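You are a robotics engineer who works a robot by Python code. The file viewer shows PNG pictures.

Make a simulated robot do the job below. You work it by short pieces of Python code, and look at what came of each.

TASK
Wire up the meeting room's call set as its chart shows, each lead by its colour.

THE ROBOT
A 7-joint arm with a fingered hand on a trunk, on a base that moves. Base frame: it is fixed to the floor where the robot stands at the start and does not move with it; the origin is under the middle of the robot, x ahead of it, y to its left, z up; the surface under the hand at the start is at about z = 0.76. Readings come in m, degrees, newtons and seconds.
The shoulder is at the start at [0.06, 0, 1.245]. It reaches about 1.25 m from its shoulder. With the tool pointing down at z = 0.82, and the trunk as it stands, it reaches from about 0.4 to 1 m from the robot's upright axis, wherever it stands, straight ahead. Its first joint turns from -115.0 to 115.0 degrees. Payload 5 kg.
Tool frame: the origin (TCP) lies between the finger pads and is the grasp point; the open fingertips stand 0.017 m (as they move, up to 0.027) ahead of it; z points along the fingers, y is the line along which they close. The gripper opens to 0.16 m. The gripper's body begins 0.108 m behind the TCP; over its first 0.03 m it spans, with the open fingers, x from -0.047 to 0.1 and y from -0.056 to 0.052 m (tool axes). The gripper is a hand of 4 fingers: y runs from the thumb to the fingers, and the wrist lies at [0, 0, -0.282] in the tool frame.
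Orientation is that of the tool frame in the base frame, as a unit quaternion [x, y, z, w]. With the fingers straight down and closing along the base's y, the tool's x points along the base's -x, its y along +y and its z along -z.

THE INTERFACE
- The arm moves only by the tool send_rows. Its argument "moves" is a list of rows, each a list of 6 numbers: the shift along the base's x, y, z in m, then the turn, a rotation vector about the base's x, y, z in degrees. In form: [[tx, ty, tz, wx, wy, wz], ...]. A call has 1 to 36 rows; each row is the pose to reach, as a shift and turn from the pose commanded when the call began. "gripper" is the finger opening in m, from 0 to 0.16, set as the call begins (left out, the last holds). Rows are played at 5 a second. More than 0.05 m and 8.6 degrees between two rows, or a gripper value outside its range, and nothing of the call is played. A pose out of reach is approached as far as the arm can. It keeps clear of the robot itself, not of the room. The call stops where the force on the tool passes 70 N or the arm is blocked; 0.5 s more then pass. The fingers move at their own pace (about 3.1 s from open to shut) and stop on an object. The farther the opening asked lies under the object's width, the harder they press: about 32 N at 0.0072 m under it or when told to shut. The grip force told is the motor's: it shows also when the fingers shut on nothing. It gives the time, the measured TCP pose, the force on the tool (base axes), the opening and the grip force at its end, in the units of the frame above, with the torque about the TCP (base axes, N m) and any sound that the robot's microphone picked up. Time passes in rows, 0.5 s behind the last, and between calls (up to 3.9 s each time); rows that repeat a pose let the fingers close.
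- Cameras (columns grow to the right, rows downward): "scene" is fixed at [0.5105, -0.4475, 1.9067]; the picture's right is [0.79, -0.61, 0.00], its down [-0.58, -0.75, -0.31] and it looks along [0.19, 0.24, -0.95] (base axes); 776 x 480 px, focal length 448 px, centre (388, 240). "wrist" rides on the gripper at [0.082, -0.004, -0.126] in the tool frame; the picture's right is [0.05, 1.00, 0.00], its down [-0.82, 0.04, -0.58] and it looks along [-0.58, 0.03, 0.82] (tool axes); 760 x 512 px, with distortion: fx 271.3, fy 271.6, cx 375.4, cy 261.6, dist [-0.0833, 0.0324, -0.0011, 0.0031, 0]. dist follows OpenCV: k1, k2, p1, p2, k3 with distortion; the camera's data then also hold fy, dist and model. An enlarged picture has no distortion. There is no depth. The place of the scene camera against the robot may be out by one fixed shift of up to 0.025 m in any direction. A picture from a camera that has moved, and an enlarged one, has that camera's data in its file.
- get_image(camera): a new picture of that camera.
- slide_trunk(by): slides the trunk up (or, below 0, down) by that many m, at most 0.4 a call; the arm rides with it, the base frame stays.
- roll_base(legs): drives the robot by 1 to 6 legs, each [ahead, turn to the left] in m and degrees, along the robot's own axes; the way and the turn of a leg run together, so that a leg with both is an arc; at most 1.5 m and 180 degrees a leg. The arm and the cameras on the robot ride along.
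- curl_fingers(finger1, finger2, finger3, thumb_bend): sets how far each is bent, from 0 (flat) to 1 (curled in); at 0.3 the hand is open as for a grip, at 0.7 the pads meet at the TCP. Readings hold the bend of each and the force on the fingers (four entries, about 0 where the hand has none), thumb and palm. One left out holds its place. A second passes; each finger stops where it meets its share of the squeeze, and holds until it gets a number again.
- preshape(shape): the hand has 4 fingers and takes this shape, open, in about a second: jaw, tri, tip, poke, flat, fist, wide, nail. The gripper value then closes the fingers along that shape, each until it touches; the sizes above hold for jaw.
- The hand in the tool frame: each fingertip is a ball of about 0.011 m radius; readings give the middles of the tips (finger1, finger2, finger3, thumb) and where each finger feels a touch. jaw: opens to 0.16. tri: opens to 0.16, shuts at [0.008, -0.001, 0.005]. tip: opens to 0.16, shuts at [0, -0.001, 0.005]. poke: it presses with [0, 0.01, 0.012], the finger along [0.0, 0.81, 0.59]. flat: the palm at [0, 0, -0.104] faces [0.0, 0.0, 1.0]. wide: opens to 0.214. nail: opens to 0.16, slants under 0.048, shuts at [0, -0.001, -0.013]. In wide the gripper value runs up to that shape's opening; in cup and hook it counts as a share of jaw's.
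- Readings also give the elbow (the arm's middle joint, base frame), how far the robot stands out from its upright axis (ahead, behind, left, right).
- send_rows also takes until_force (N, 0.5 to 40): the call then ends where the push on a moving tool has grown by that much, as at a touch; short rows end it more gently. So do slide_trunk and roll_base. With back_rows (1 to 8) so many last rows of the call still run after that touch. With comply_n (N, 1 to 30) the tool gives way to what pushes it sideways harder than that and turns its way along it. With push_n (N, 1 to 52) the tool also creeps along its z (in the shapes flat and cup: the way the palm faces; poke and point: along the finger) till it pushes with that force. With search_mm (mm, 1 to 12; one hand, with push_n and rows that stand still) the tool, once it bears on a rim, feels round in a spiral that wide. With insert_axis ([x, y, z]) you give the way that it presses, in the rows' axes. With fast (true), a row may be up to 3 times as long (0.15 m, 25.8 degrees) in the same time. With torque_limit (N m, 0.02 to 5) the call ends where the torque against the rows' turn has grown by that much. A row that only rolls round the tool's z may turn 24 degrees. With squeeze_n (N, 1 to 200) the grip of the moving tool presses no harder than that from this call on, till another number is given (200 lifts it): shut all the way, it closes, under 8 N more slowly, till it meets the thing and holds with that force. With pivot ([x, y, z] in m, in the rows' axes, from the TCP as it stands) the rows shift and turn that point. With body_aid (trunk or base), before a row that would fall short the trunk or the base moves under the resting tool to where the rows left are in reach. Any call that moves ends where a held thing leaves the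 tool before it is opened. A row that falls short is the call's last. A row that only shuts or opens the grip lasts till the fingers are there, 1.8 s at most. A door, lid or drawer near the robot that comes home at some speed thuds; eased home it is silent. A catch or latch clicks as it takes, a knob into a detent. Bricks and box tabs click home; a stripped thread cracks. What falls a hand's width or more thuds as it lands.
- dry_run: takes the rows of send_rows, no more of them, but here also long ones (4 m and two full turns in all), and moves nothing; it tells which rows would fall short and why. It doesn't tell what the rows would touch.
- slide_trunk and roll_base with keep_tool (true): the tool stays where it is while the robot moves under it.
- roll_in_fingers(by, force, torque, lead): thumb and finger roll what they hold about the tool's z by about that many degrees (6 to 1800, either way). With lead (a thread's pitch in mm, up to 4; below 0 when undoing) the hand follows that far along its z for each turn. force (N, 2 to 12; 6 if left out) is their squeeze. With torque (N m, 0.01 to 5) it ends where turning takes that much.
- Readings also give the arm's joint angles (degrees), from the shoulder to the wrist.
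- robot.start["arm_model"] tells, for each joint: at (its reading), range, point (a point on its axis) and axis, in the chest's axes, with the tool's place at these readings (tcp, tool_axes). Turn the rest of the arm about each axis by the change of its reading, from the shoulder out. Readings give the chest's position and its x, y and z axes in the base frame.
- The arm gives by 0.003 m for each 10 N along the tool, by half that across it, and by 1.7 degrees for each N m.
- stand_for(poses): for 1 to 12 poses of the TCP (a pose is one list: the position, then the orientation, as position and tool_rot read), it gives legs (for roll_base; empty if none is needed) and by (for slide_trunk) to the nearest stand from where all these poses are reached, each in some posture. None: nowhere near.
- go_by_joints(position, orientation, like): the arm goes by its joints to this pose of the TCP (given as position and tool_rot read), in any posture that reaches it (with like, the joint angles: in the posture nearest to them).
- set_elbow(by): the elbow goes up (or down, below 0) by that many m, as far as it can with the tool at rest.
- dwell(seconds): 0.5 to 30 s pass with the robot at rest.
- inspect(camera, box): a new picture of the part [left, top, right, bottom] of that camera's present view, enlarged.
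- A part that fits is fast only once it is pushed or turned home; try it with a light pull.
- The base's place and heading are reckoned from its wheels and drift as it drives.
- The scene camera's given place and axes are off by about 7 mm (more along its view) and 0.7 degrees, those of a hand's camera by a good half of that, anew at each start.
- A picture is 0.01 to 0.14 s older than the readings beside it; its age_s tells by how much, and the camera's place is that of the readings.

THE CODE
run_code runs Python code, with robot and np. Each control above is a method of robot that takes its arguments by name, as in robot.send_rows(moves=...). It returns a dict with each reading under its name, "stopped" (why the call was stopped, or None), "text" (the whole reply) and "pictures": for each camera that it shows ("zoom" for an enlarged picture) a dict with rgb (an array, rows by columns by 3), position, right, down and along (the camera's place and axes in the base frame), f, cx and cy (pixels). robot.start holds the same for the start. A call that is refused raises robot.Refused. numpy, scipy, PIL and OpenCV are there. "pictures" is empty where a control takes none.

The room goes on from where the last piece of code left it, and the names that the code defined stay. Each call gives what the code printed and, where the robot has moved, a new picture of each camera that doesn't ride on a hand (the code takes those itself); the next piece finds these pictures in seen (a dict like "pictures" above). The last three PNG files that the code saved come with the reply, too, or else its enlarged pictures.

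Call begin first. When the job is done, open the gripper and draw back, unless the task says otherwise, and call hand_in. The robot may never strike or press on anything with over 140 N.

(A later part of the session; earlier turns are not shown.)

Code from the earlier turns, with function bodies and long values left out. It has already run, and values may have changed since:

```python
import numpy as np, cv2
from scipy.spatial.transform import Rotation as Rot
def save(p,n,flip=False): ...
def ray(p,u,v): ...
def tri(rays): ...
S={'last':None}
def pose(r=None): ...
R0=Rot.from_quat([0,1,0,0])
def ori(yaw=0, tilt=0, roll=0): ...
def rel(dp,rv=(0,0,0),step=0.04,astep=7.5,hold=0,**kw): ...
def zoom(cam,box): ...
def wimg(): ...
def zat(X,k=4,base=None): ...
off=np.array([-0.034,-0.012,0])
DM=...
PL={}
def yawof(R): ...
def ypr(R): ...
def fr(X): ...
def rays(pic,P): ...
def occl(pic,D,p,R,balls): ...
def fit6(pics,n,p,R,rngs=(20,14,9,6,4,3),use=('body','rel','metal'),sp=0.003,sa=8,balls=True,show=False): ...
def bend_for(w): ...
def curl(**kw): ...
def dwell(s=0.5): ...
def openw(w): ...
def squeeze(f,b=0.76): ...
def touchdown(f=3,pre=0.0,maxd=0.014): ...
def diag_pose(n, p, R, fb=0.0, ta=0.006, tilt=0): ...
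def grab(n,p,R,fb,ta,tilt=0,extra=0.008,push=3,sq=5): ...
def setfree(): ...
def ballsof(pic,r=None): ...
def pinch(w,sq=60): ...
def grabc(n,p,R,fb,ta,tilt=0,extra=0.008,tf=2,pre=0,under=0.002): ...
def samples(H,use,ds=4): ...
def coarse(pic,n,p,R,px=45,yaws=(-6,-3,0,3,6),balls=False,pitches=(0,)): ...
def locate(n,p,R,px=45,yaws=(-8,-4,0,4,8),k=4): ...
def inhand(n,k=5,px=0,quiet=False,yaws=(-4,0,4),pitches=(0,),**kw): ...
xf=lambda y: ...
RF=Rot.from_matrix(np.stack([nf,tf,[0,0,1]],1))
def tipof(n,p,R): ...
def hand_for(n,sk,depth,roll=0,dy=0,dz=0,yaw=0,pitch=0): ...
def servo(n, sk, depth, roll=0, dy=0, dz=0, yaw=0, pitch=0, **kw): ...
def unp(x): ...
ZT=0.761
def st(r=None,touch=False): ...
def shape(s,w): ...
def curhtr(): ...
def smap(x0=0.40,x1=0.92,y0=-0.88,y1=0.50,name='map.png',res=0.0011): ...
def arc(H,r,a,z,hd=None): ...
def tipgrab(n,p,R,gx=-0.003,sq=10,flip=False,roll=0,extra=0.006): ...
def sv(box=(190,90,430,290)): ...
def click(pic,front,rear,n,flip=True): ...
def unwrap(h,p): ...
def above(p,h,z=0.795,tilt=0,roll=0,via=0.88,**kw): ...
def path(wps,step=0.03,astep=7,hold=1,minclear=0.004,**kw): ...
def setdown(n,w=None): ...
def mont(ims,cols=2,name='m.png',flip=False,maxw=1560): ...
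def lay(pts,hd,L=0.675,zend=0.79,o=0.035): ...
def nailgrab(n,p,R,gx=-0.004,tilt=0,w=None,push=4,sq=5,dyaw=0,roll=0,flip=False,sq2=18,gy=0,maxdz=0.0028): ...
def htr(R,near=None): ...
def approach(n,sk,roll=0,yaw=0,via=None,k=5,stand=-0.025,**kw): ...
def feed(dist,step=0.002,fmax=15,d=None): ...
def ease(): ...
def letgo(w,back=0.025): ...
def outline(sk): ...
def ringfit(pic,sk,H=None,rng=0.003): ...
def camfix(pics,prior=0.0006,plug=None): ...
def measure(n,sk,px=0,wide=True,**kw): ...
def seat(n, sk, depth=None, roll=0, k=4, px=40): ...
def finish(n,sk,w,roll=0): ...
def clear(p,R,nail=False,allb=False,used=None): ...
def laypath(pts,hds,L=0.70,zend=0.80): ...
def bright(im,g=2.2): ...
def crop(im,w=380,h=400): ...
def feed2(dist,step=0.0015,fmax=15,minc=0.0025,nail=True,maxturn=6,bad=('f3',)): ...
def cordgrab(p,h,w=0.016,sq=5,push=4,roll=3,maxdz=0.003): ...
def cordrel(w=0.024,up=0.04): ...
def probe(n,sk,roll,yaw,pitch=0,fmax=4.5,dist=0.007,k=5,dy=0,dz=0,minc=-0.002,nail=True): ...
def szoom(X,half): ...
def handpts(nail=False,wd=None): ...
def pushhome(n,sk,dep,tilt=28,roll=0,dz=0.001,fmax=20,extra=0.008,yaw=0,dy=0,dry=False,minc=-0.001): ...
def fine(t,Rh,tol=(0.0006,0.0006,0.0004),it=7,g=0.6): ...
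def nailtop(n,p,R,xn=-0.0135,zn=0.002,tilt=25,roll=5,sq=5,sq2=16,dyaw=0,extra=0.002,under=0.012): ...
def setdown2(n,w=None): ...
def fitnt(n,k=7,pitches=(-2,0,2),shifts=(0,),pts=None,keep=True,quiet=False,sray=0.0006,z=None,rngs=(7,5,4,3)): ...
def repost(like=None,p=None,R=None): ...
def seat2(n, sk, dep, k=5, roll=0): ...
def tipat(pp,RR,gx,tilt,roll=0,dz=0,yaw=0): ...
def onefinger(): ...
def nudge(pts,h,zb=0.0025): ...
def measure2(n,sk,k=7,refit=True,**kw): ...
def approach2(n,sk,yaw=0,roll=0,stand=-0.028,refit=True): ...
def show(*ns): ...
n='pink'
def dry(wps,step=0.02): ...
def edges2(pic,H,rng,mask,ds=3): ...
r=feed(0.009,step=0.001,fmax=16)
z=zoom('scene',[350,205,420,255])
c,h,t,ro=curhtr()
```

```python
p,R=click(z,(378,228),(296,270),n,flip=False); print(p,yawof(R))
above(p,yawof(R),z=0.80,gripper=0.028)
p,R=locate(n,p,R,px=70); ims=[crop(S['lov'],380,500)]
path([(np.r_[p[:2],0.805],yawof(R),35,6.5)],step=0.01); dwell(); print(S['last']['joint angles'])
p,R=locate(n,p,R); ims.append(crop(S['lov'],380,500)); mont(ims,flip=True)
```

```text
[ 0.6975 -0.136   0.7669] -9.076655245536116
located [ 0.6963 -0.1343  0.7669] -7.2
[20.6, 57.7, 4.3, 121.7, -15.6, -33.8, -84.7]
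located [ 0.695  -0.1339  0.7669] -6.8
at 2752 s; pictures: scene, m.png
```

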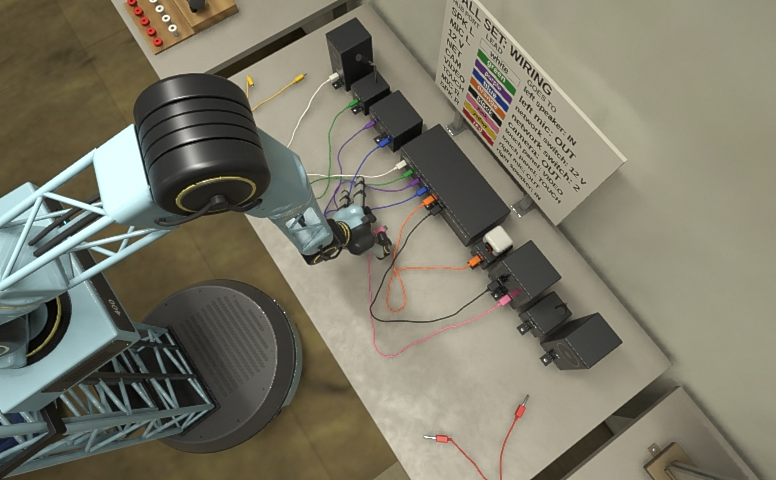

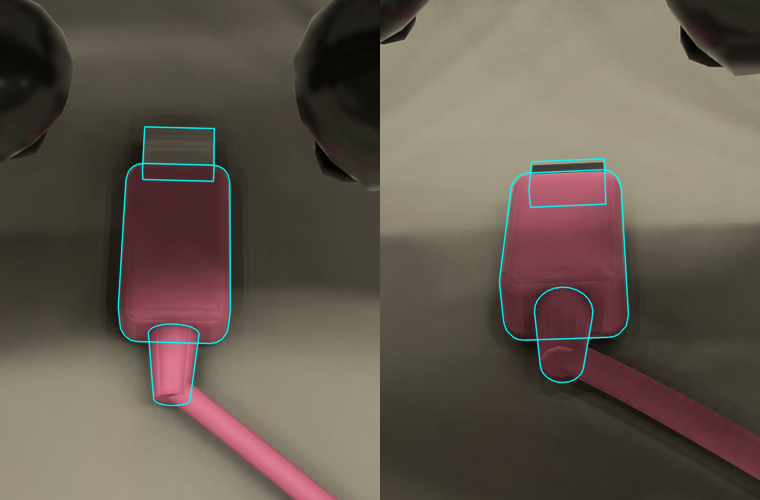

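```python
nailtop(n,p,R,xn=-0.015,zn=0.001,tilt=35,roll=6.5)
rel([0,0,0.012],step=0.005,hold=2)
S['ih']=(S['ih'][0]+[0,0,0.0006],S['ih'][1]); S['qray']=S['ih'][0].copy(); pp,RR=fitnt(n,pitches=(-3,0,3),shifts=(-0.0007,0,0.0007),rngs=(12,7,5,4,3)); print(pp,ypr(RR))
mont([bright(crop(S['ov'][0],420,500),1.2),bright(crop(S['z']['rgb'],420,500),1.2)],flip=True)
for dep in (-0.028,-0.004,DM[n]['ml']):
    t,Rh=hand_for(n,'h7',dep); print(dep,np.round(htr(Rh),1),clear(t,Rh,True,True))
```

```text
t 2760.7 p [ 0.6817 -0.1308  0.7659] F [-0.09, -0.11, 0.22] w 0.0188 ff [0.0, 0.0, 0.0, 0.1, 0.2, 0.1] None  
err [-0.   0.3 -0.1]
planned [-11.8  -1.4   6.9] [ 0.  35.1 -6.7]
t 2762.8 p [ 0.6818 -0.1291  0.7661] F [-0.04, 0.84, 1.63] w 0.0097 ff [3.8, 4.2, 0.1, 0.0, 4.0, 0.0] [[0.0356, 0.1108, 0.0013], [-0.0038, 0.0065, -0.0022], None, [-0.0032, -0.0097, -0.0015]]  
t 2765.9 p [ 0.6831 -0.1299  0.7798] F [0.07, 0.16, 0.01] w 0.1255 ff [0.0, 13.8, 0.0, 0.0, 13.8, 0.0] [None, [-0.0039, 0.0068, -0.0016], None, [-0.0036, -0.0099, -0.0027]]  
[[0.0006, 0.0145, -0.0124], [0.0001, -0.0179, -0.0127]]
nt [-12.2  -1.9   7.3] rel [-3.5 35.5 -6.1] n {'rel': 25, 'body': 85, 'metal': 0} q 0.97 pri [ 0.1 -0.3  0.1]
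[ 0.696  -0.134   0.7923] [-9.6  0.7  2.6]
-0.028 [-0.4 35.7  4. ] [(0.0204, 'f2', 'plug h6'), (0.0235, 'f3', 'plug h3'), (0.0318, 'f2', 'plug h5'), (0.0328, 'f3', 'plug h4')]
-0.004 [-0.4 35.7  4. ] [(0.0027, 'f2', 'plug h6'), (0.0174, 'f2', 'plug h5'), (0.0188, 'f3', 'plug h3'), (0.0195, 'f3', 'hub')]
0.0086 [-0.4 35.7  4. ] [(0.0006, 'f2', 'plug h6'), (0.0069, 'f3', 'hub'), (0.0085, 'f1', 'plug h3'), (0.0134, 'f2', 'plug h5')]
at 2767 s; pictures: scene, m.png
```

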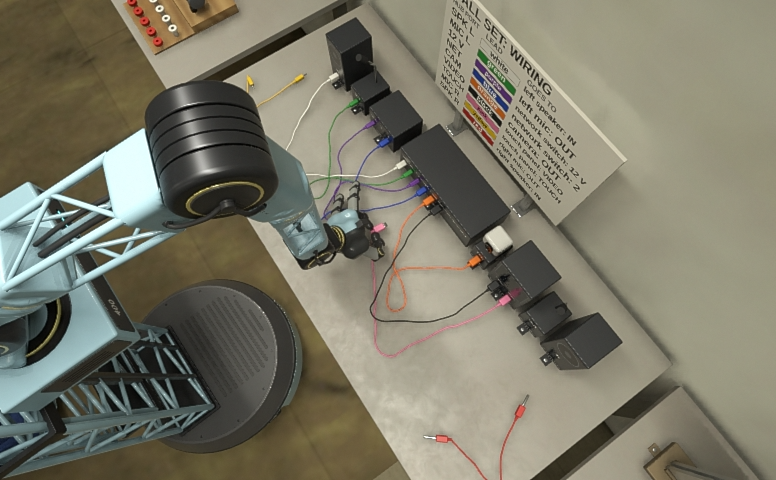

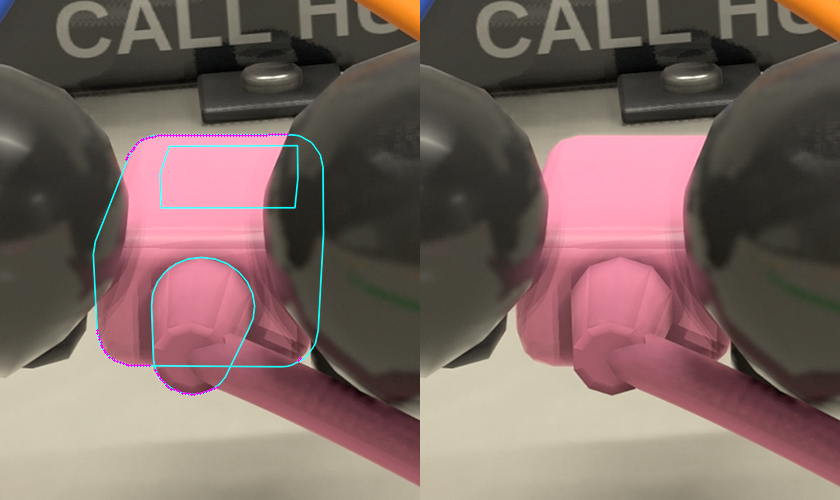

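```python
a=crop(S['ov'][0],320,340); b=crop(S['z']['rgb'],320,340)
mont([cv2.resize(x,None,fx=2.2,fy=2.2,interpolation=cv2.INTER_CUBIC) for x in (a,bright(b,1.3))],flip=True)
```

```text
at 2767 s; pictures: m.png
```

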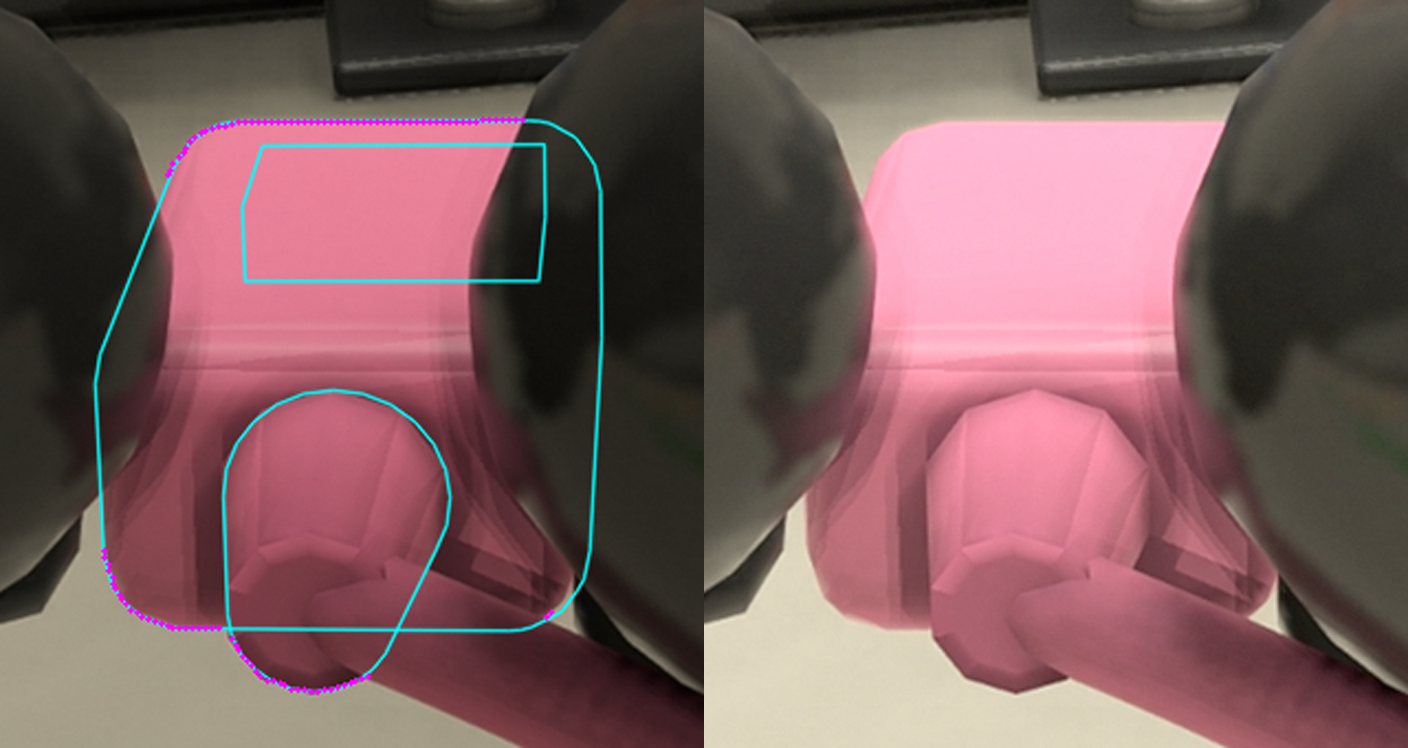

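```python
S['qray']=S['ih'][0].copy()
t,Rh=hand_for(n,'h7',-0.028,yaw=1); h,ti,ro=htr(Rh)
path([([0.70,-0.17,0.815],h,ti,ro),([0.73,-0.215,0.825],h,ti,ro)],step=0.015)
ims=approach2(n,'h7',yaw=1,refit=True); mont(ims,cols=3,flip=True); print(S['last']['joint angles'],clear(*pose(),True,True))
```

```text
t 2771.2 p [ 0.7901 -0.2165  0.7994] F [-0.38, -0.16, -0.45] w 0.1284 ff [0.0, 13.8, 0.0, 0.0, 13.8, 0.1]   
tip [-27.7   0.3  -0.5] ypr [1.7 0.  0.5] ih [-12.2  -1.8   7.3] [-3.  35.5 -5.2] cam [0.1 0.3 0.5] ['h7'] q 120 0.97
tip [-15.2  -1.3   0.2] ypr [0.6 0.2 0. ] ih [-12.2  -1.7   7.3] [-3.1 35.5 -5.3] cam [-0.  -0.2 -0.1] ['h7'] q 122 0.94
tip [-4.   1.2  0.3] ypr [ 1.2 -0.2 -0.2] ih [-12.2  -1.7   7.3] [-3.  35.5 -5.2] cam [0. 0. 0.] [] q 120 0.97
t 2774.1 p [ 0.8144 -0.2168  0.8012] F [-0.26, -0.2, 0.11] w 0.1284 ff [0.0, 13.7, 0.0, 0.0, 13.7, 0.0]   
[29.5, 62.7, 10.2, 101.6, -32.0, -17.7, -83.2] [(0.0032, 'f2', 'plug h6'), (0.0175, 'f2', 'plug h5'), (0.0183, 'f3', 'plug h3'), (0.0204, 'f3', 'hub')]
at 2774 s; pictures: scene, m.png
```

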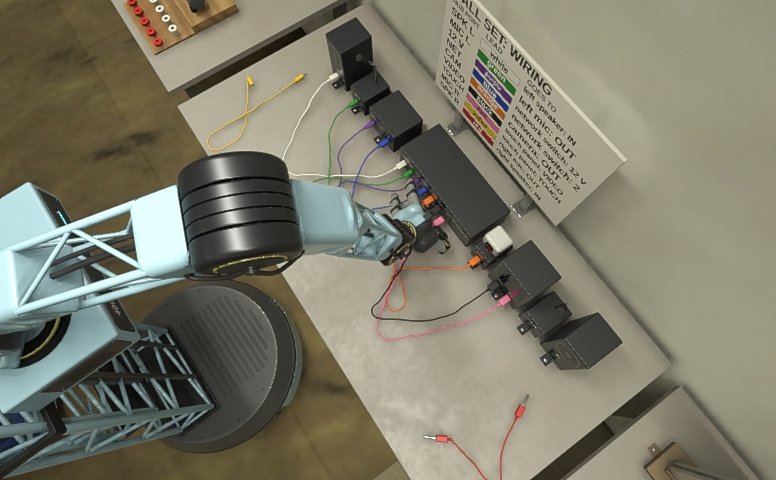

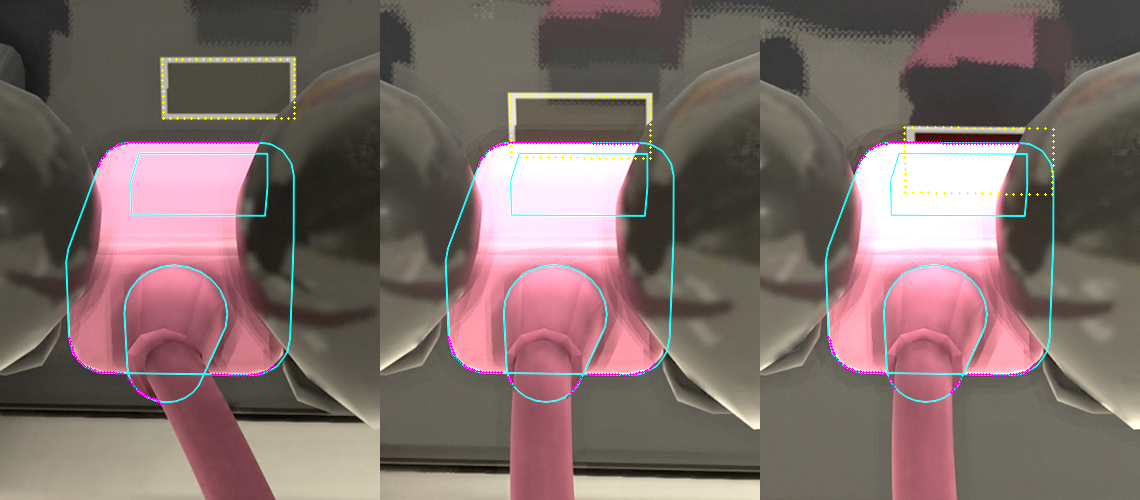

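```python
rel(RF.apply([0.001,-0.0009,-0.0002]),hold=3)
e,_,_=measure2(n,'h7',pitches=(0,)); mont([bright(crop(S['ov'][0],380,500),1.3)],flip=True)
```

```text
tip [-2.7  0.3 -1.1] ypr [ 1.1 -0.2 -0.2] ih [-12.2  -1.7   7.3] [-3.  35.5 -5.2] cam [-0.   0.7 -0.1] ['h7'] q 123 0.95
at 2775 s; pictures: scene, m.png
```

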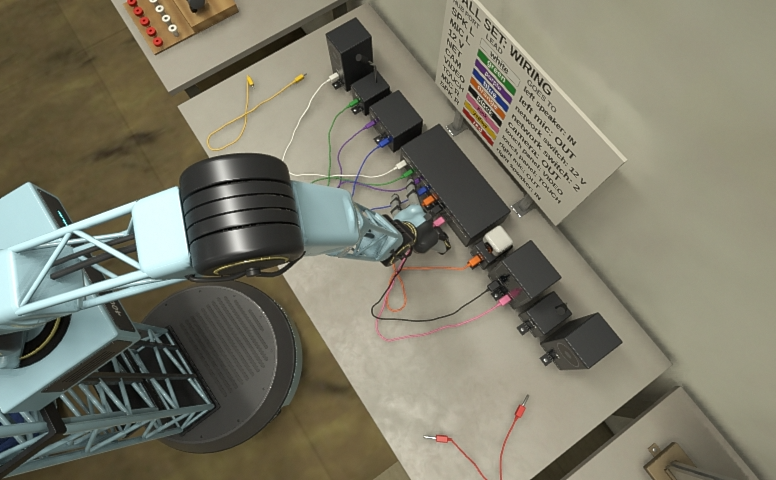

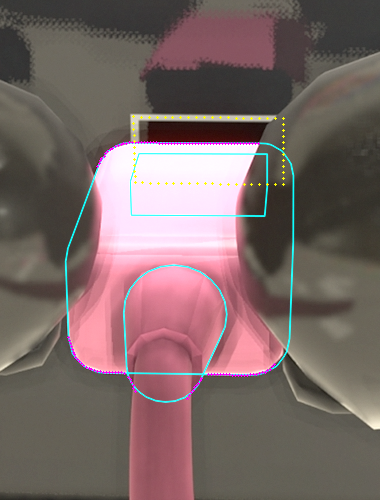

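```python
rel(RF.apply([0.0,-0.0001,0.0007]),hold=3)
r=feed(0.009,step=0.001,fmax=9.5)
```

```text
1.0:-0.1(-0.0,-0.3) | 2.0:-0.4(0.3,-0.2) | 3.0:-0.0(-0.1,-0.1) | 4.0:1.1(0.4,0.2) | 5.0:2.5(0.0,0.5) | 6.0:3.3(-0.3,0.3) | 7.0:4.9(0.1,0.3) | 8.0:6.4(-0.5,0.7) | 9.0:7.7(-0.2,0.6)
t 2784.0 p [ 0.8223 -0.2186  0.7997] F [-7.66, 0.24, 0.55] w 0.1283 ff [0.0, 14.9, 0.0, 0.1, 15.2, 0.0]
at 2784 s; pictures: scene
```

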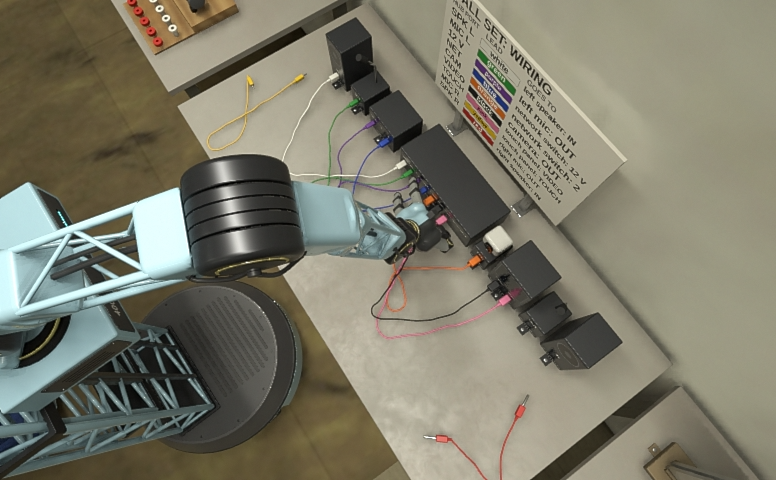

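```python
r=feed(0.009,step=0.001,fmax=16); print(clear(*pose(),True,True))
if r:
    finish(n,'h7',0.014); d,_=seat2(n,'h7',DM[n]['ml']); mont([S['ov'][0]],cols=1,flip=True)
```

```text
1.0:6.5(-1.0,0.7) | 2.0:7.1(-0.7,1.0) | 3.0:10.7(-0.6,1.2) | 4.0:10.3(-0.8,1.2) | 5.0:10.6(-0.9,0.9) | 6.0:10.8(-1.0,1.1) | 7.0:10.6(-0.5,1.1) snap
t 2790.6 p [ 0.828  -0.2194  0.7999] F [-10.62, 0.07, 1.14] w 0.1282 ff [0.0, 17.6, 0.1, 0.1, 18.3, 0.0]   snap
[(-0.0003, 'f2', 'plug h6'), (0.0064, 'f3', 'hub'), (0.0082, 'f1', 'plug h3'), (0.013, 'f2', 'plug h5')]
1.5:13.0(0.7,0.8) | 3.0:16.5(1.1,1.8)
t 2792.9 p [ 0.8282 -0.2196  0.7995] F [-16.43, 2.02, 1.76] w 0.1305 ff [0.0, 18.9, 0.1, 0.1, 15.9, 0.0]   
t 2796.2 p [ 0.8264 -0.218   0.8011] F [-0.62, -1.8, 0.45] w 0.1308 ff [0.0, 11.2, 0.0, 0.0, 12.7, 0.0]   
t 2798.1 p [ 0.8262 -0.2177  0.801 ] F [-1.05, -1.24, 0.57] w 0.0152 ff [0.0, 2.6, 0.0, 0.0, 0.0, 0.1]   
h7 depth 8.8 of 8.6 ypr [-0.4  1.  -0.8] off [ 1.6 -0.1] q 108
at 2801 s; pictures: scene, m.png
```

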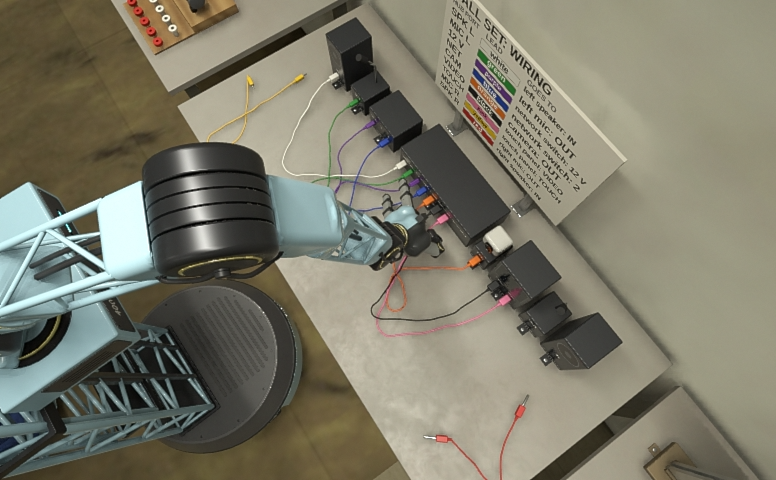

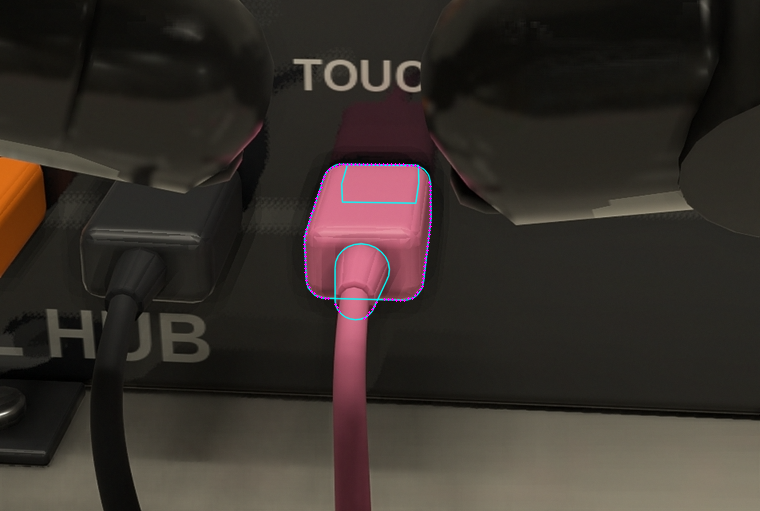

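```python
c,h,t,ro=curhtr()
n='yellow'; p,R=PL['yellow'][0]
path([(c+[-0.04,0,0.07],h,25,0),([0.68,0.0,0.93],0,5,0),([0.72,0.36,0.93],0,0,0)],gripper=0.024)
above(p,yawof(R),z=0.80,via=0.9)
p,R=locate(n,p,R,px=60); w=wimg(); mont([crop(S['lov'],380,500),w['rgb']],flip=True); print(S['last']['joint angles'])
```

```text
located [0.799  0.3991 0.7669] 0.8
[-20.2, 72.6, 15.7, 63.6, -20.5, 46.5, -52.8]
at 2809 s; pictures: scene, m.png
```

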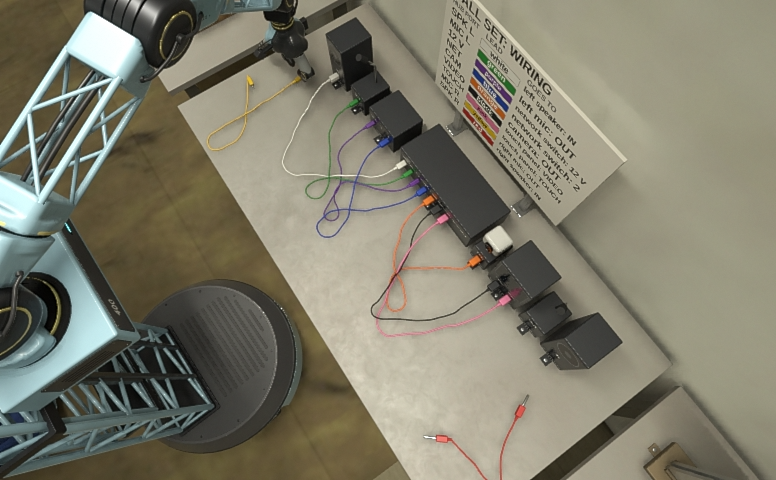

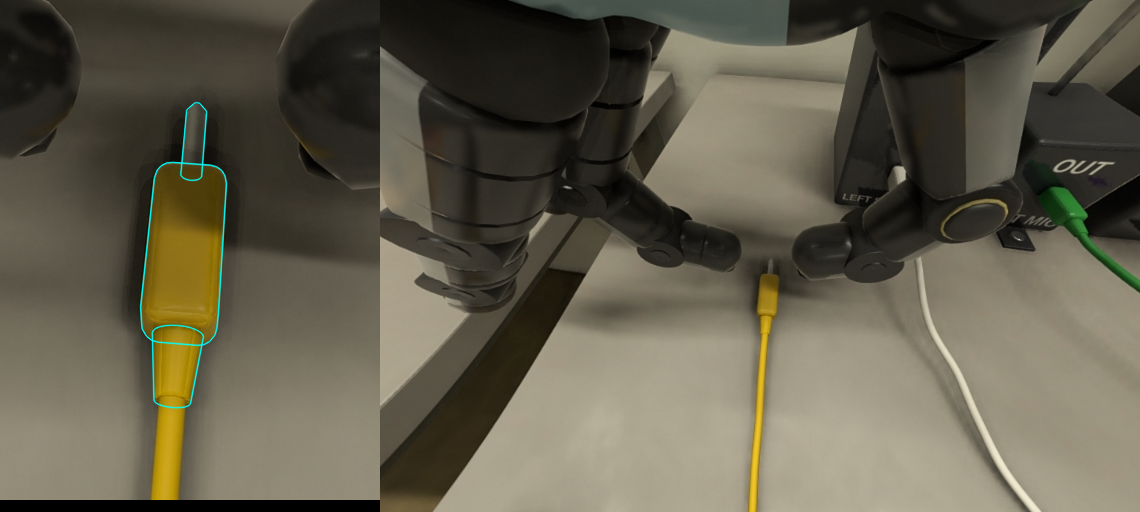

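```python
nailgrab(n,p,R,gx=-0.002,roll=2.5)
pp,RR=inhand(n); mont([crop(S['ov'][0],380,500)],flip=True)
```

```text
t 2814.5 p [0.7973 0.3989 0.7602] F [0.8, 0.0, 0.9] w 0.0205 ff [0.0, 0.0, 0.0, 0.0, 1.0, 0.0] [None, None, None, [0.0008, -0.0228, -0.0011]] STOP stopped in row 17: the force on the tool changed by as much  
touch dz 0.0003
t 2817.4 p [0.797  0.4018 0.76  ] F [-0.24, 1.27, 4.85] w 0.0084 ff [2.5, 3.7, 2.4, 0.0, 3.8, 0.0] [[0.0297, 0.1071, 0.0064], [-0.0008, 0.0033, -0.0122], [-0.0307, 0.1073, 0.007], [-0.0002, -0.0081, -0.0143]]  
t 2820.1 p [0.7973 0.4004 0.7691] F [0.16, 0.12, 0.04] w 0.1278 ff [0.0, 15.2, 0.0, 0.0, 15.2, 0.0] [None, [-0.0007, 0.0045, -0.0131], None, [-0.0006, -0.0064, -0.014]]  
in hand [-3.6  0.1 -6.3] rel [ 0.3  2.8 13.4] world [0.801  0.3999 0.7757] [ 1.2  3.  16. ] q 82 0.82
at 2820 s; pictures: scene, m.png
```

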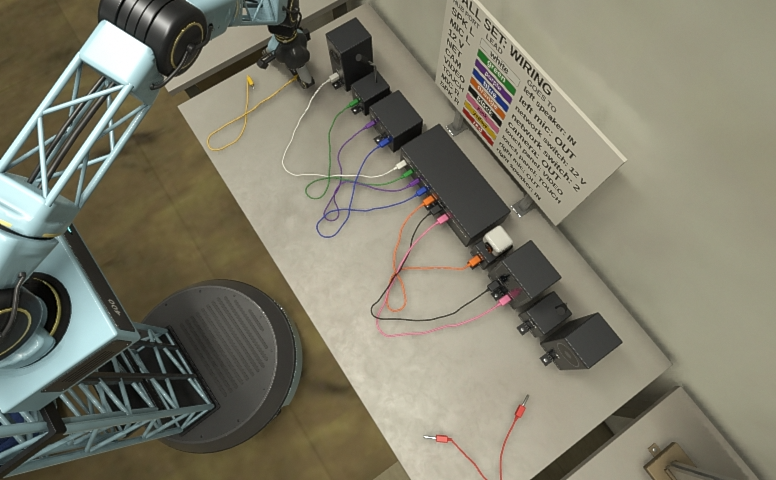

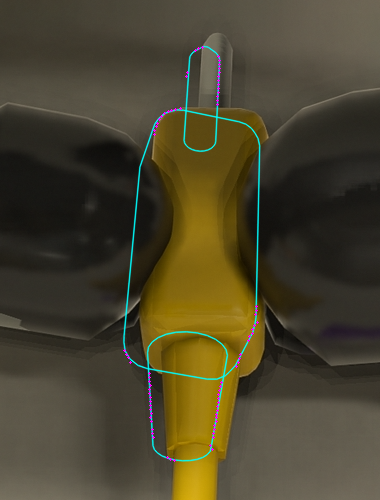

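```python
rel([-0.005,0,0.03],step=0.01,hold=1)
S['ih']=(np.array([-0.002,-0.001,-0.009]),R0.inv()*Rot.from_euler('ZYX',[0,3,-2],degrees=True))
pp,RR=inhand(n,px=25); im=crop(S['ov'][0],380,500)
path([([0.74,0.39,0.92],0,0,0),([0.62,0.37,1.15],-15,0,0),([0.60,0.36,1.35],-35,0,0),([0.60,0.33,1.48],-60,0,0)],step=0.022); dwell(2); st()
w=wimg(); z=zoom('scene',[150,40,390,200]); mont([im,w['rgb']],flip=True); save(z['rgb'],'z.png')
```

```text
in hand [-2.4 -1.3 -8.5] rel [ 0.4  0.  -1.8] world [0.7928 0.3986 0.8076] [1.  0.3 0.8] q 138 0.99
t 2832.2 p [0.6018 0.3296 1.4805] F [-0.23, -0.14, -0.31] w 0.1276 ff [0.0, 15.1, 0.0, 0.1, 15.0, 0.0]
at 2833 s; pictures: scene, m.png, z.png
```

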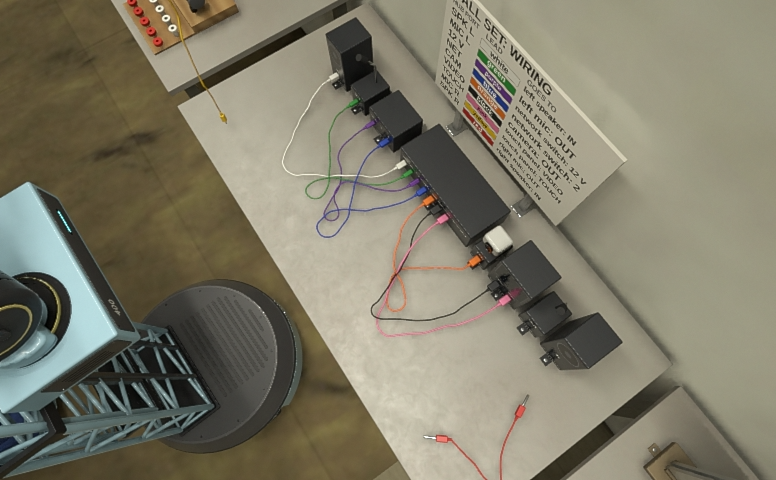

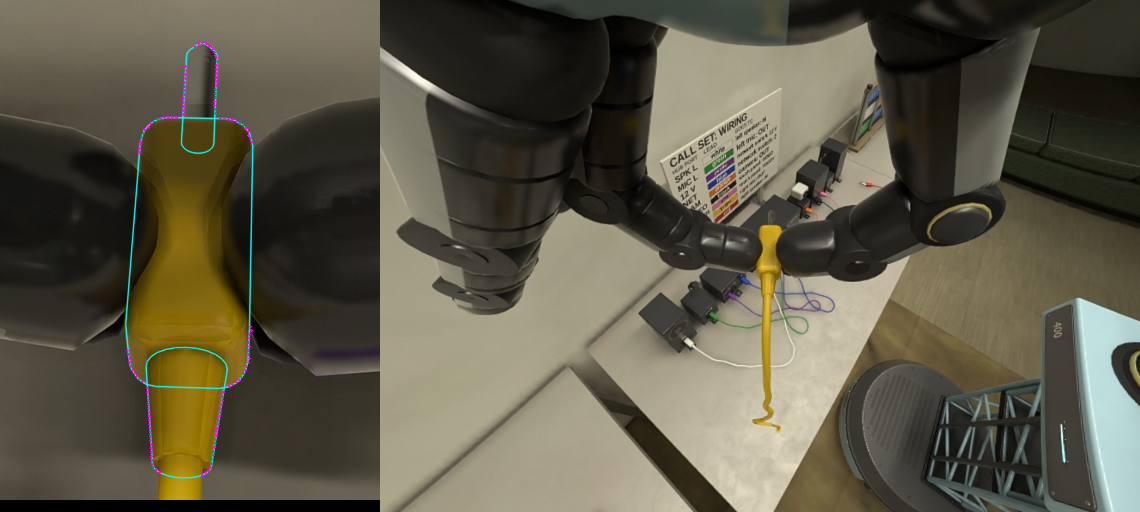

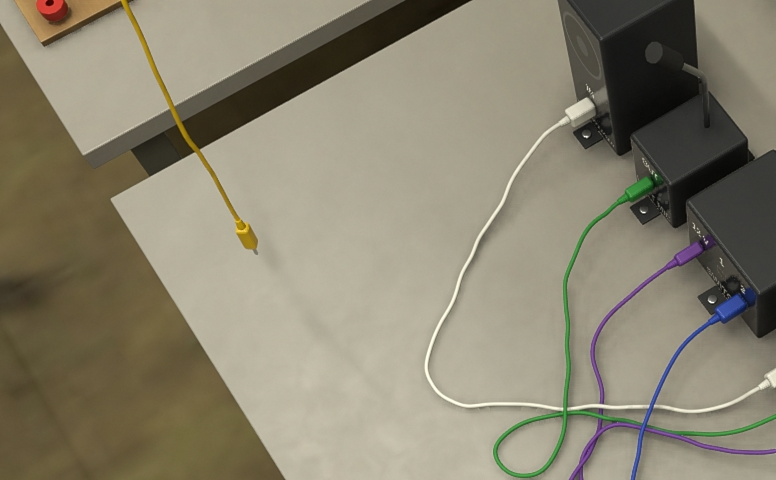

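```python
z['position']=z['position']+off
X,res=tri([ray(z,256,254),ray(w,759-399,511-432)]); print(X,res,pose()[0]-X)
path([([0.56,0.2,1.495],-75,0,0),([0.54,0.0,1.495],-85,0,0),([0.62,-0.15,1.49],-90,0,0),([0.72,-0.20,1.475],-90,0,0)],step=0.02); dwell(3); st()
w=wimg(); z=zoom('scene',[330,180,430,250]); z['position']=z['position']+off
z2=zat(np.array([0.70,-0.13,0.79]),5,w)
mont([z,z2['rgb'][::-1,::-1]])
```

```text
[0.535  0.3578 0.8217] [0.003573192675201248, 0.0035731926752011166] [ 0.0668 -0.0282  0.6588]
t 2847.0 p [ 0.7188 -0.203   1.4747] F [0.05, -0.07, -0.28] w 0.1276 ff [0.1, 14.9, 0.0, 0.0, 14.9, 0.1]
at 2848 s; pictures: scene, m.png
```

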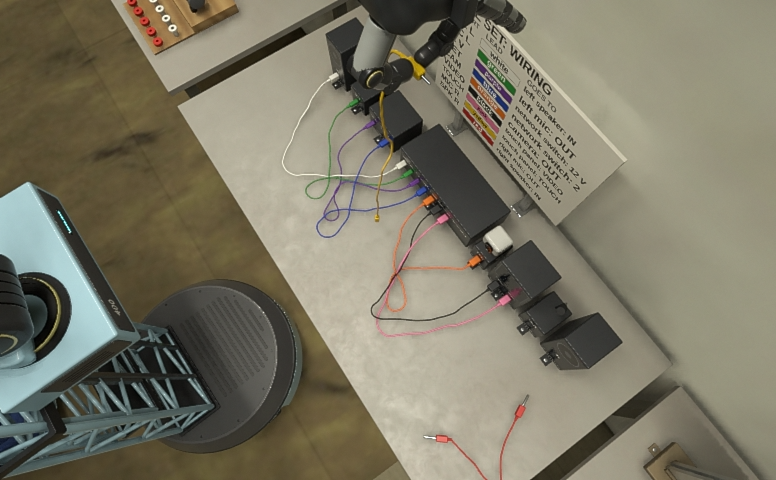

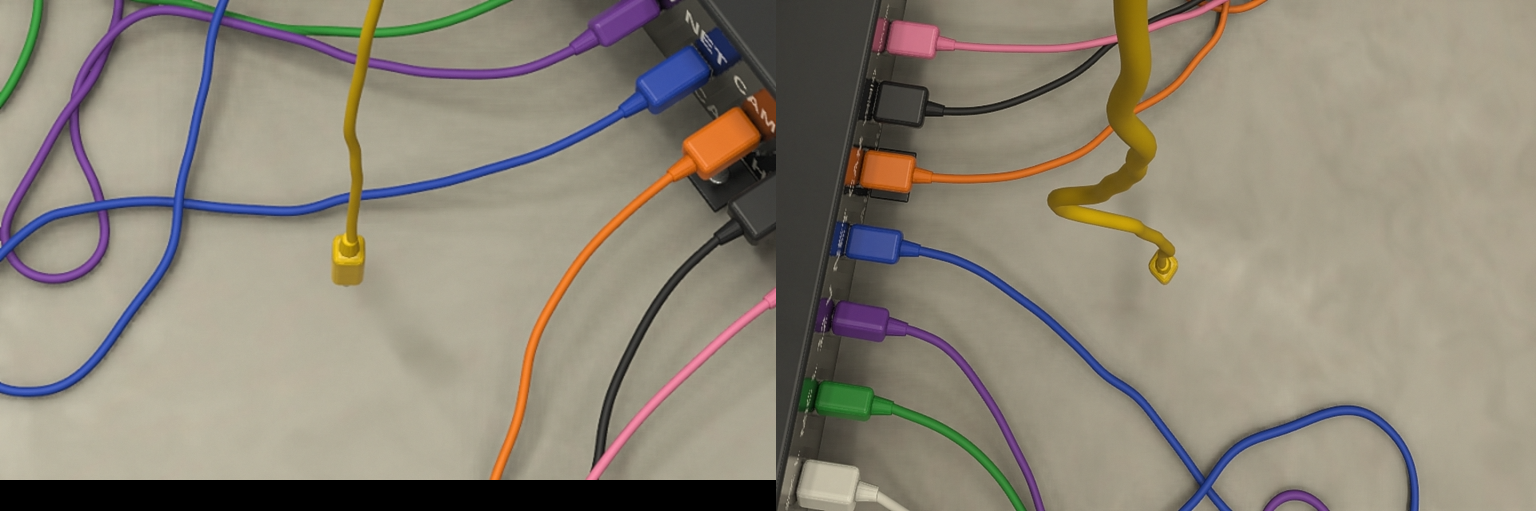

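```python
path([([0.725,-0.22,1.44],-90,0,0)],step=0.01); dwell(1.5)
pts=[(0.725,-0.22),(0.61,-0.225),(0.52,-0.27),(0.49,-0.39),(0.54,-0.525),(0.63,-0.555),(0.725,-0.56)]
wp=laypath(pts,[-90,-90,-90,-75,-35,-8,-3],L=0.662,zend=0.795)
path(wp,step=0.015); dwell(); st()
pp,RR=inhand(n,px=20); w=wimg(); mont([crop(S['ov'][0],380,500),w['rgb']],flip=True); print(S['last']['joint angles'])
```

```text
arc 0.673
t 2869.6 p [ 0.7229 -0.5598  0.7958] F [0.14, 0.12, 0.01] w 0.1274 ff [0.1, 15.0, 0.1, 0.1, 14.9, 0.1]   
in hand [-2.8 -1.2 -8.6] rel [ 0.2 -2.1 -3.8] world [ 0.7264 -0.5609  0.8043] [-2.4 -2.3 -3.9] q 146 0.96
[42.2, 75.0, 4.4, 56.7, -5.9, 48.2, -124.5]
at 2870 s; pictures: scene, m.png
```

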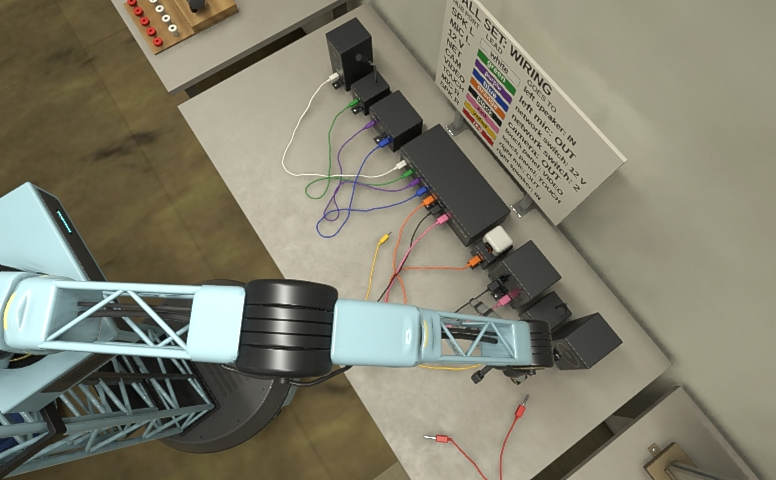

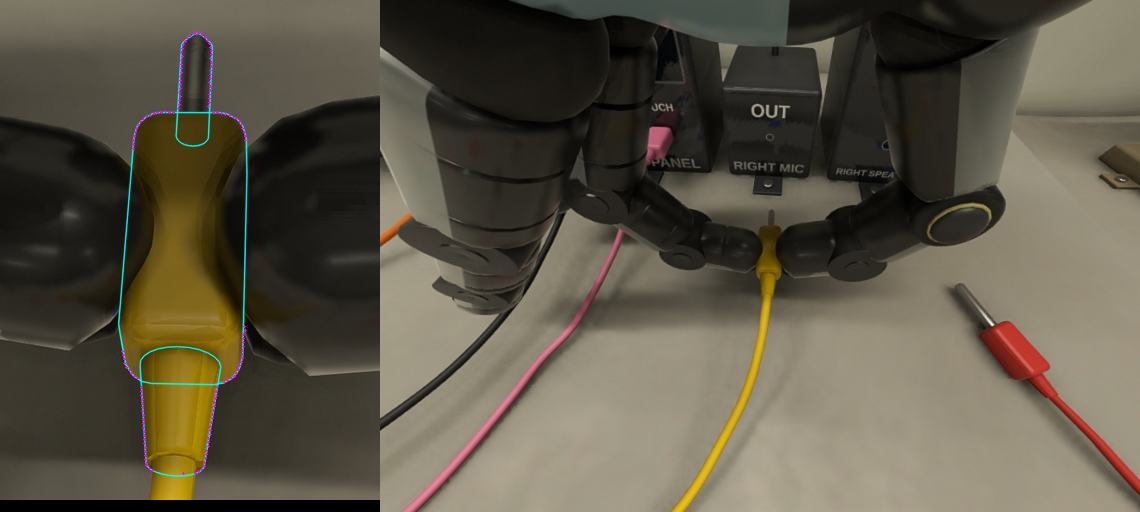

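```python
path([([0.728,-0.56,0.785],-3,0,3.5)],step=0.01)
p,R=setdown(n); ims=[crop(S['lov'],380,500)]
path([(np.r_[p[:2]-[0.02,0],0.86],yawof(R),35,6.5)],step=0.012); dwell(); print(S['last']['joint angles'])
mont(ims,flip=True)
```

```text
t 2873.4 p [ 0.7292 -0.5598  0.7594] F [0.4, -0.5, 0.7] w 0.1274 ff [0.0, 15.5, 0.0, 0.0, 16.3, 0.0]  STOP stopped in row 8: the force on the tool changed by as much a 
located [ 0.7304 -0.566   0.7669] -28.2
[62.9, 63.5, 24.2, 91.5, 6.9, -2.4, -123.7]
at 2879 s; pictures: scene, m.png
```

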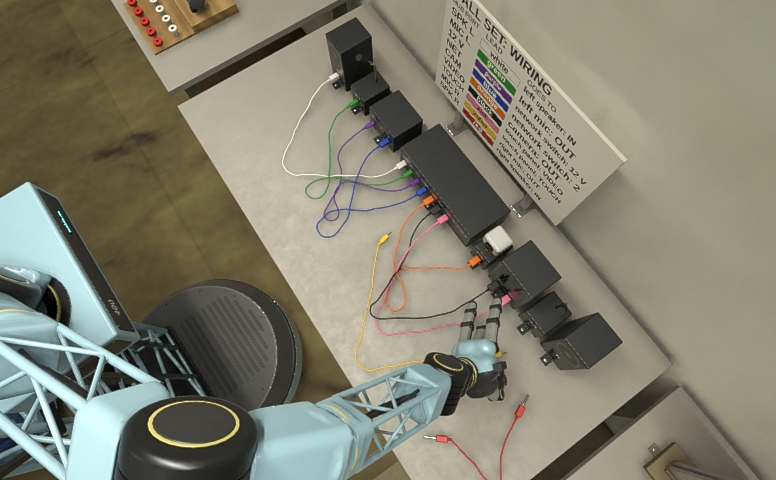

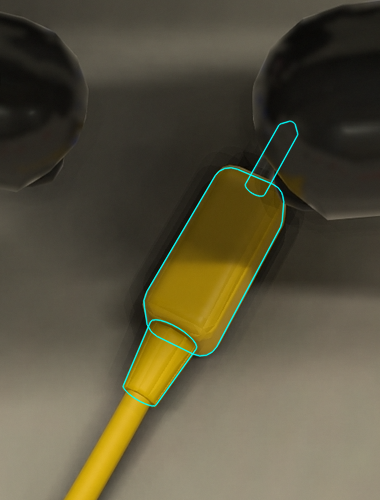

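```python
Rh=ori(yawof(R),35,6.5); t=p+R.apply([-0.015,0,0.001])-Rh.apply([0,-0.001,-0.0025]); print(clear(t,Rh,True,True),clear(np.r_[p[:2],0.805],Rh,True,True))
path([(np.r_[p[:2]-[0.01,-0.005],0.80],yawof(R),35,6.5)],step=0.012); dwell(); print(S['last']['joint angles'])
p,R=locate(n,p,R,k=5); w=wimg(); mont([bright(crop(S['lov'],380,500),1.3),w['rgb']],flip=True)
```

```text
[(0.0037, 'f3', 'plug tpT'), (0.0149, 'f3', 'plug tpV'), (0.0384, 'f3', 'tp'), (0.0687, 'f3', 'micR')] [(0.0256, 'f1', 'plug tpV'), (0.0266, 'f3', 'tp'), (0.0307, 'f3', 'plug tpT'), (0.0566, 'f3', 'micR')]
[62.0, 69.5, 24.2, 87.7, 4.5, -4.1, -123.5]
located [ 0.7305 -0.566   0.7669] -28.9
at 2881 s; pictures: scene, m.png
```

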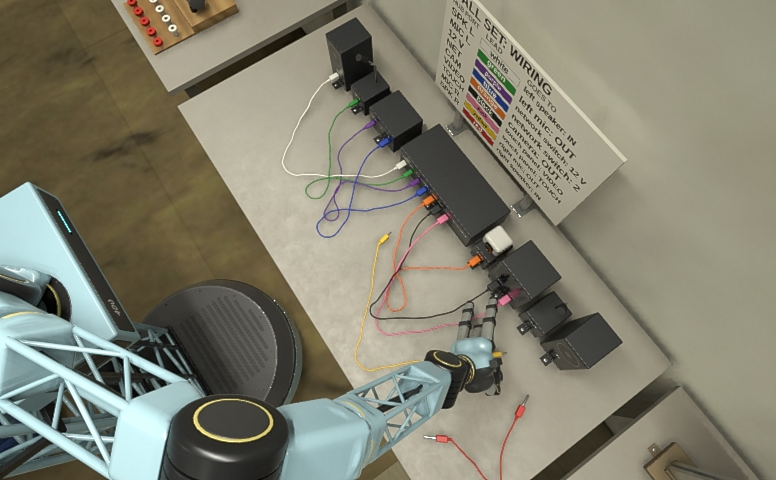

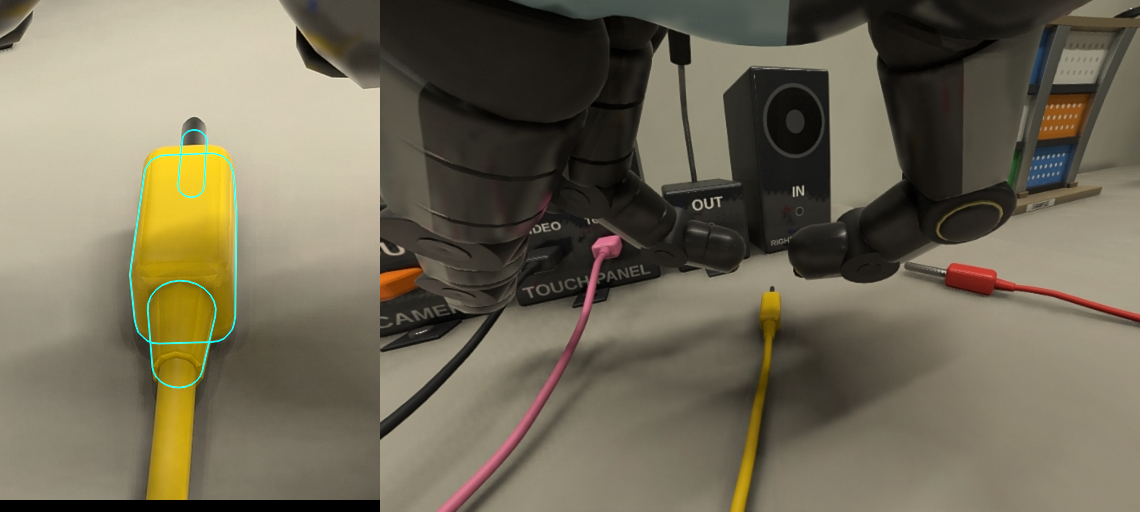

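```python
path([(np.r_[p[:2]-[0.01,0],0.83],-15,15,3)],step=0.012)
Rh=ori(-20,0,3); t=p-Rh.apply([0,-0.001,-0.0125]); t[2]=ZT; print(clear(t,Rh,True,True))
path([(np.r_[p[:2],0.80],-20,0,3)],step=0.012,gripper=0.024); dwell(); print(S['last']['joint angles'])
p,R=locate(n,p,R,k=5); w=wimg(); mont([bright(crop(S['lov'],380,500),1.3),w['rgb']],flip=True)
```

```text
[(-0.0134, 'f3', 'plug tpT'), (0.0123, 'f3', 'plug tpV'), (0.0275, 'f3', 'tp'), (0.0409, 'palm', 'micRh')]
[41.6, 76.5, 1.3, 52.6, 1.8, 51.9, -112.4]
located [ 0.7293 -0.5663  0.7669] -28.6
at 2884 s; pictures: scene, m.png
```

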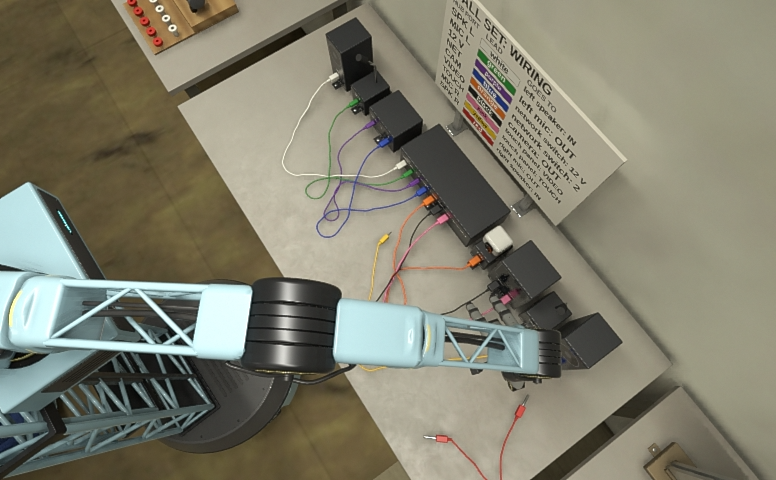

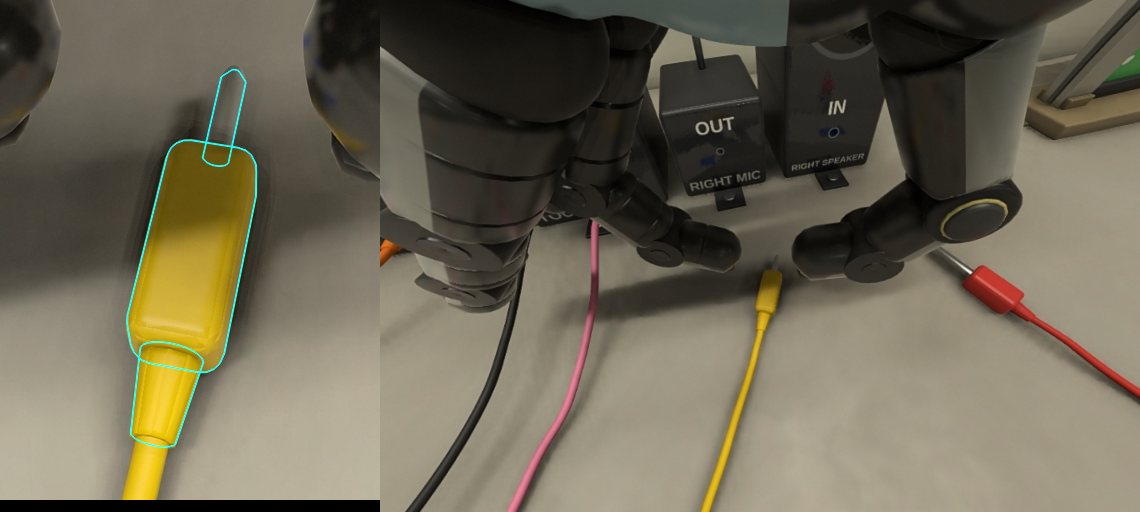

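```python
Rh=ori(-4,0,3); t=p-Rh.apply([0,-0.001,-0.0125]); t[2]=ZT; print(clear(t,Rh,True,True))
path([(np.r_[p[:2],0.80],-4,0,3)],step=0.012,gripper=0.03)
nailgrab(n,p,R,gx=-0.003,roll=3,dyaw=-4-yawof(R),w=0.03)
S['ih']=(np.array([-0.003,-0.001,-0.0085]),R0.inv()*Rot.from_euler('ZYX',[0,0,-2],degrees=True))
pp,RR=inhand(n,px=25,yaws=(-12,-8,-4,0,4)); mont([crop(S['ov'][0],380,500)],flip=True)
```

```text
[(0.016, 'f3', 'plug tpT'), (0.0223, 'f3', 'plug tpV'), (0.045, 'wrist', 'micRh'), (0.0546, 'wrist', 'spkR')]
t 2891.2 p [ 0.7265 -0.5665  0.7609] F [0.5, 0.8, 2.5] w 0.0294 ff [0.1, 0.0, 0.1, 0.0, 1.8, 0.1] [None, None, None, [-0.0004, -0.0279, -0.0019]] STOP stopped in row 18: the force on the tool changed by as much  
touch dz 0.0009
t 2894.3 p [ 0.7269 -0.5631  0.7595] F [-0.03, 2.47, 5.25] w 0.0087 ff [1.6, 3.7, 2.1, 0.0, 3.7, 0.0] [[0.0308, 0.1071, 0.0077], [0.0022, 0.0042, -0.0114], [-0.03, 0.1061, 0.0064], [-0.0033, -0.009, -0.012]]  
t 2897.4 p [ 0.7254 -0.5643  0.7705] F [-0.12, 0.31, -0.08] w 0.1264 ff [0.0, 15.1, 0.0, 0.0, 15.0, 0.0] [None, [0.0015, 0.0039, -0.0103], None, [-0.0023, -0.0085, -0.0116]]  
in hand [-2.  -1.9 -9.3] rel [-5.6 -0.9 -2.7] world [ 0.7278 -0.5673  0.7795] [-9.6 -0.5  0.3] q 144 0.92
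at 2897 s; pictures: scene, m.png
```

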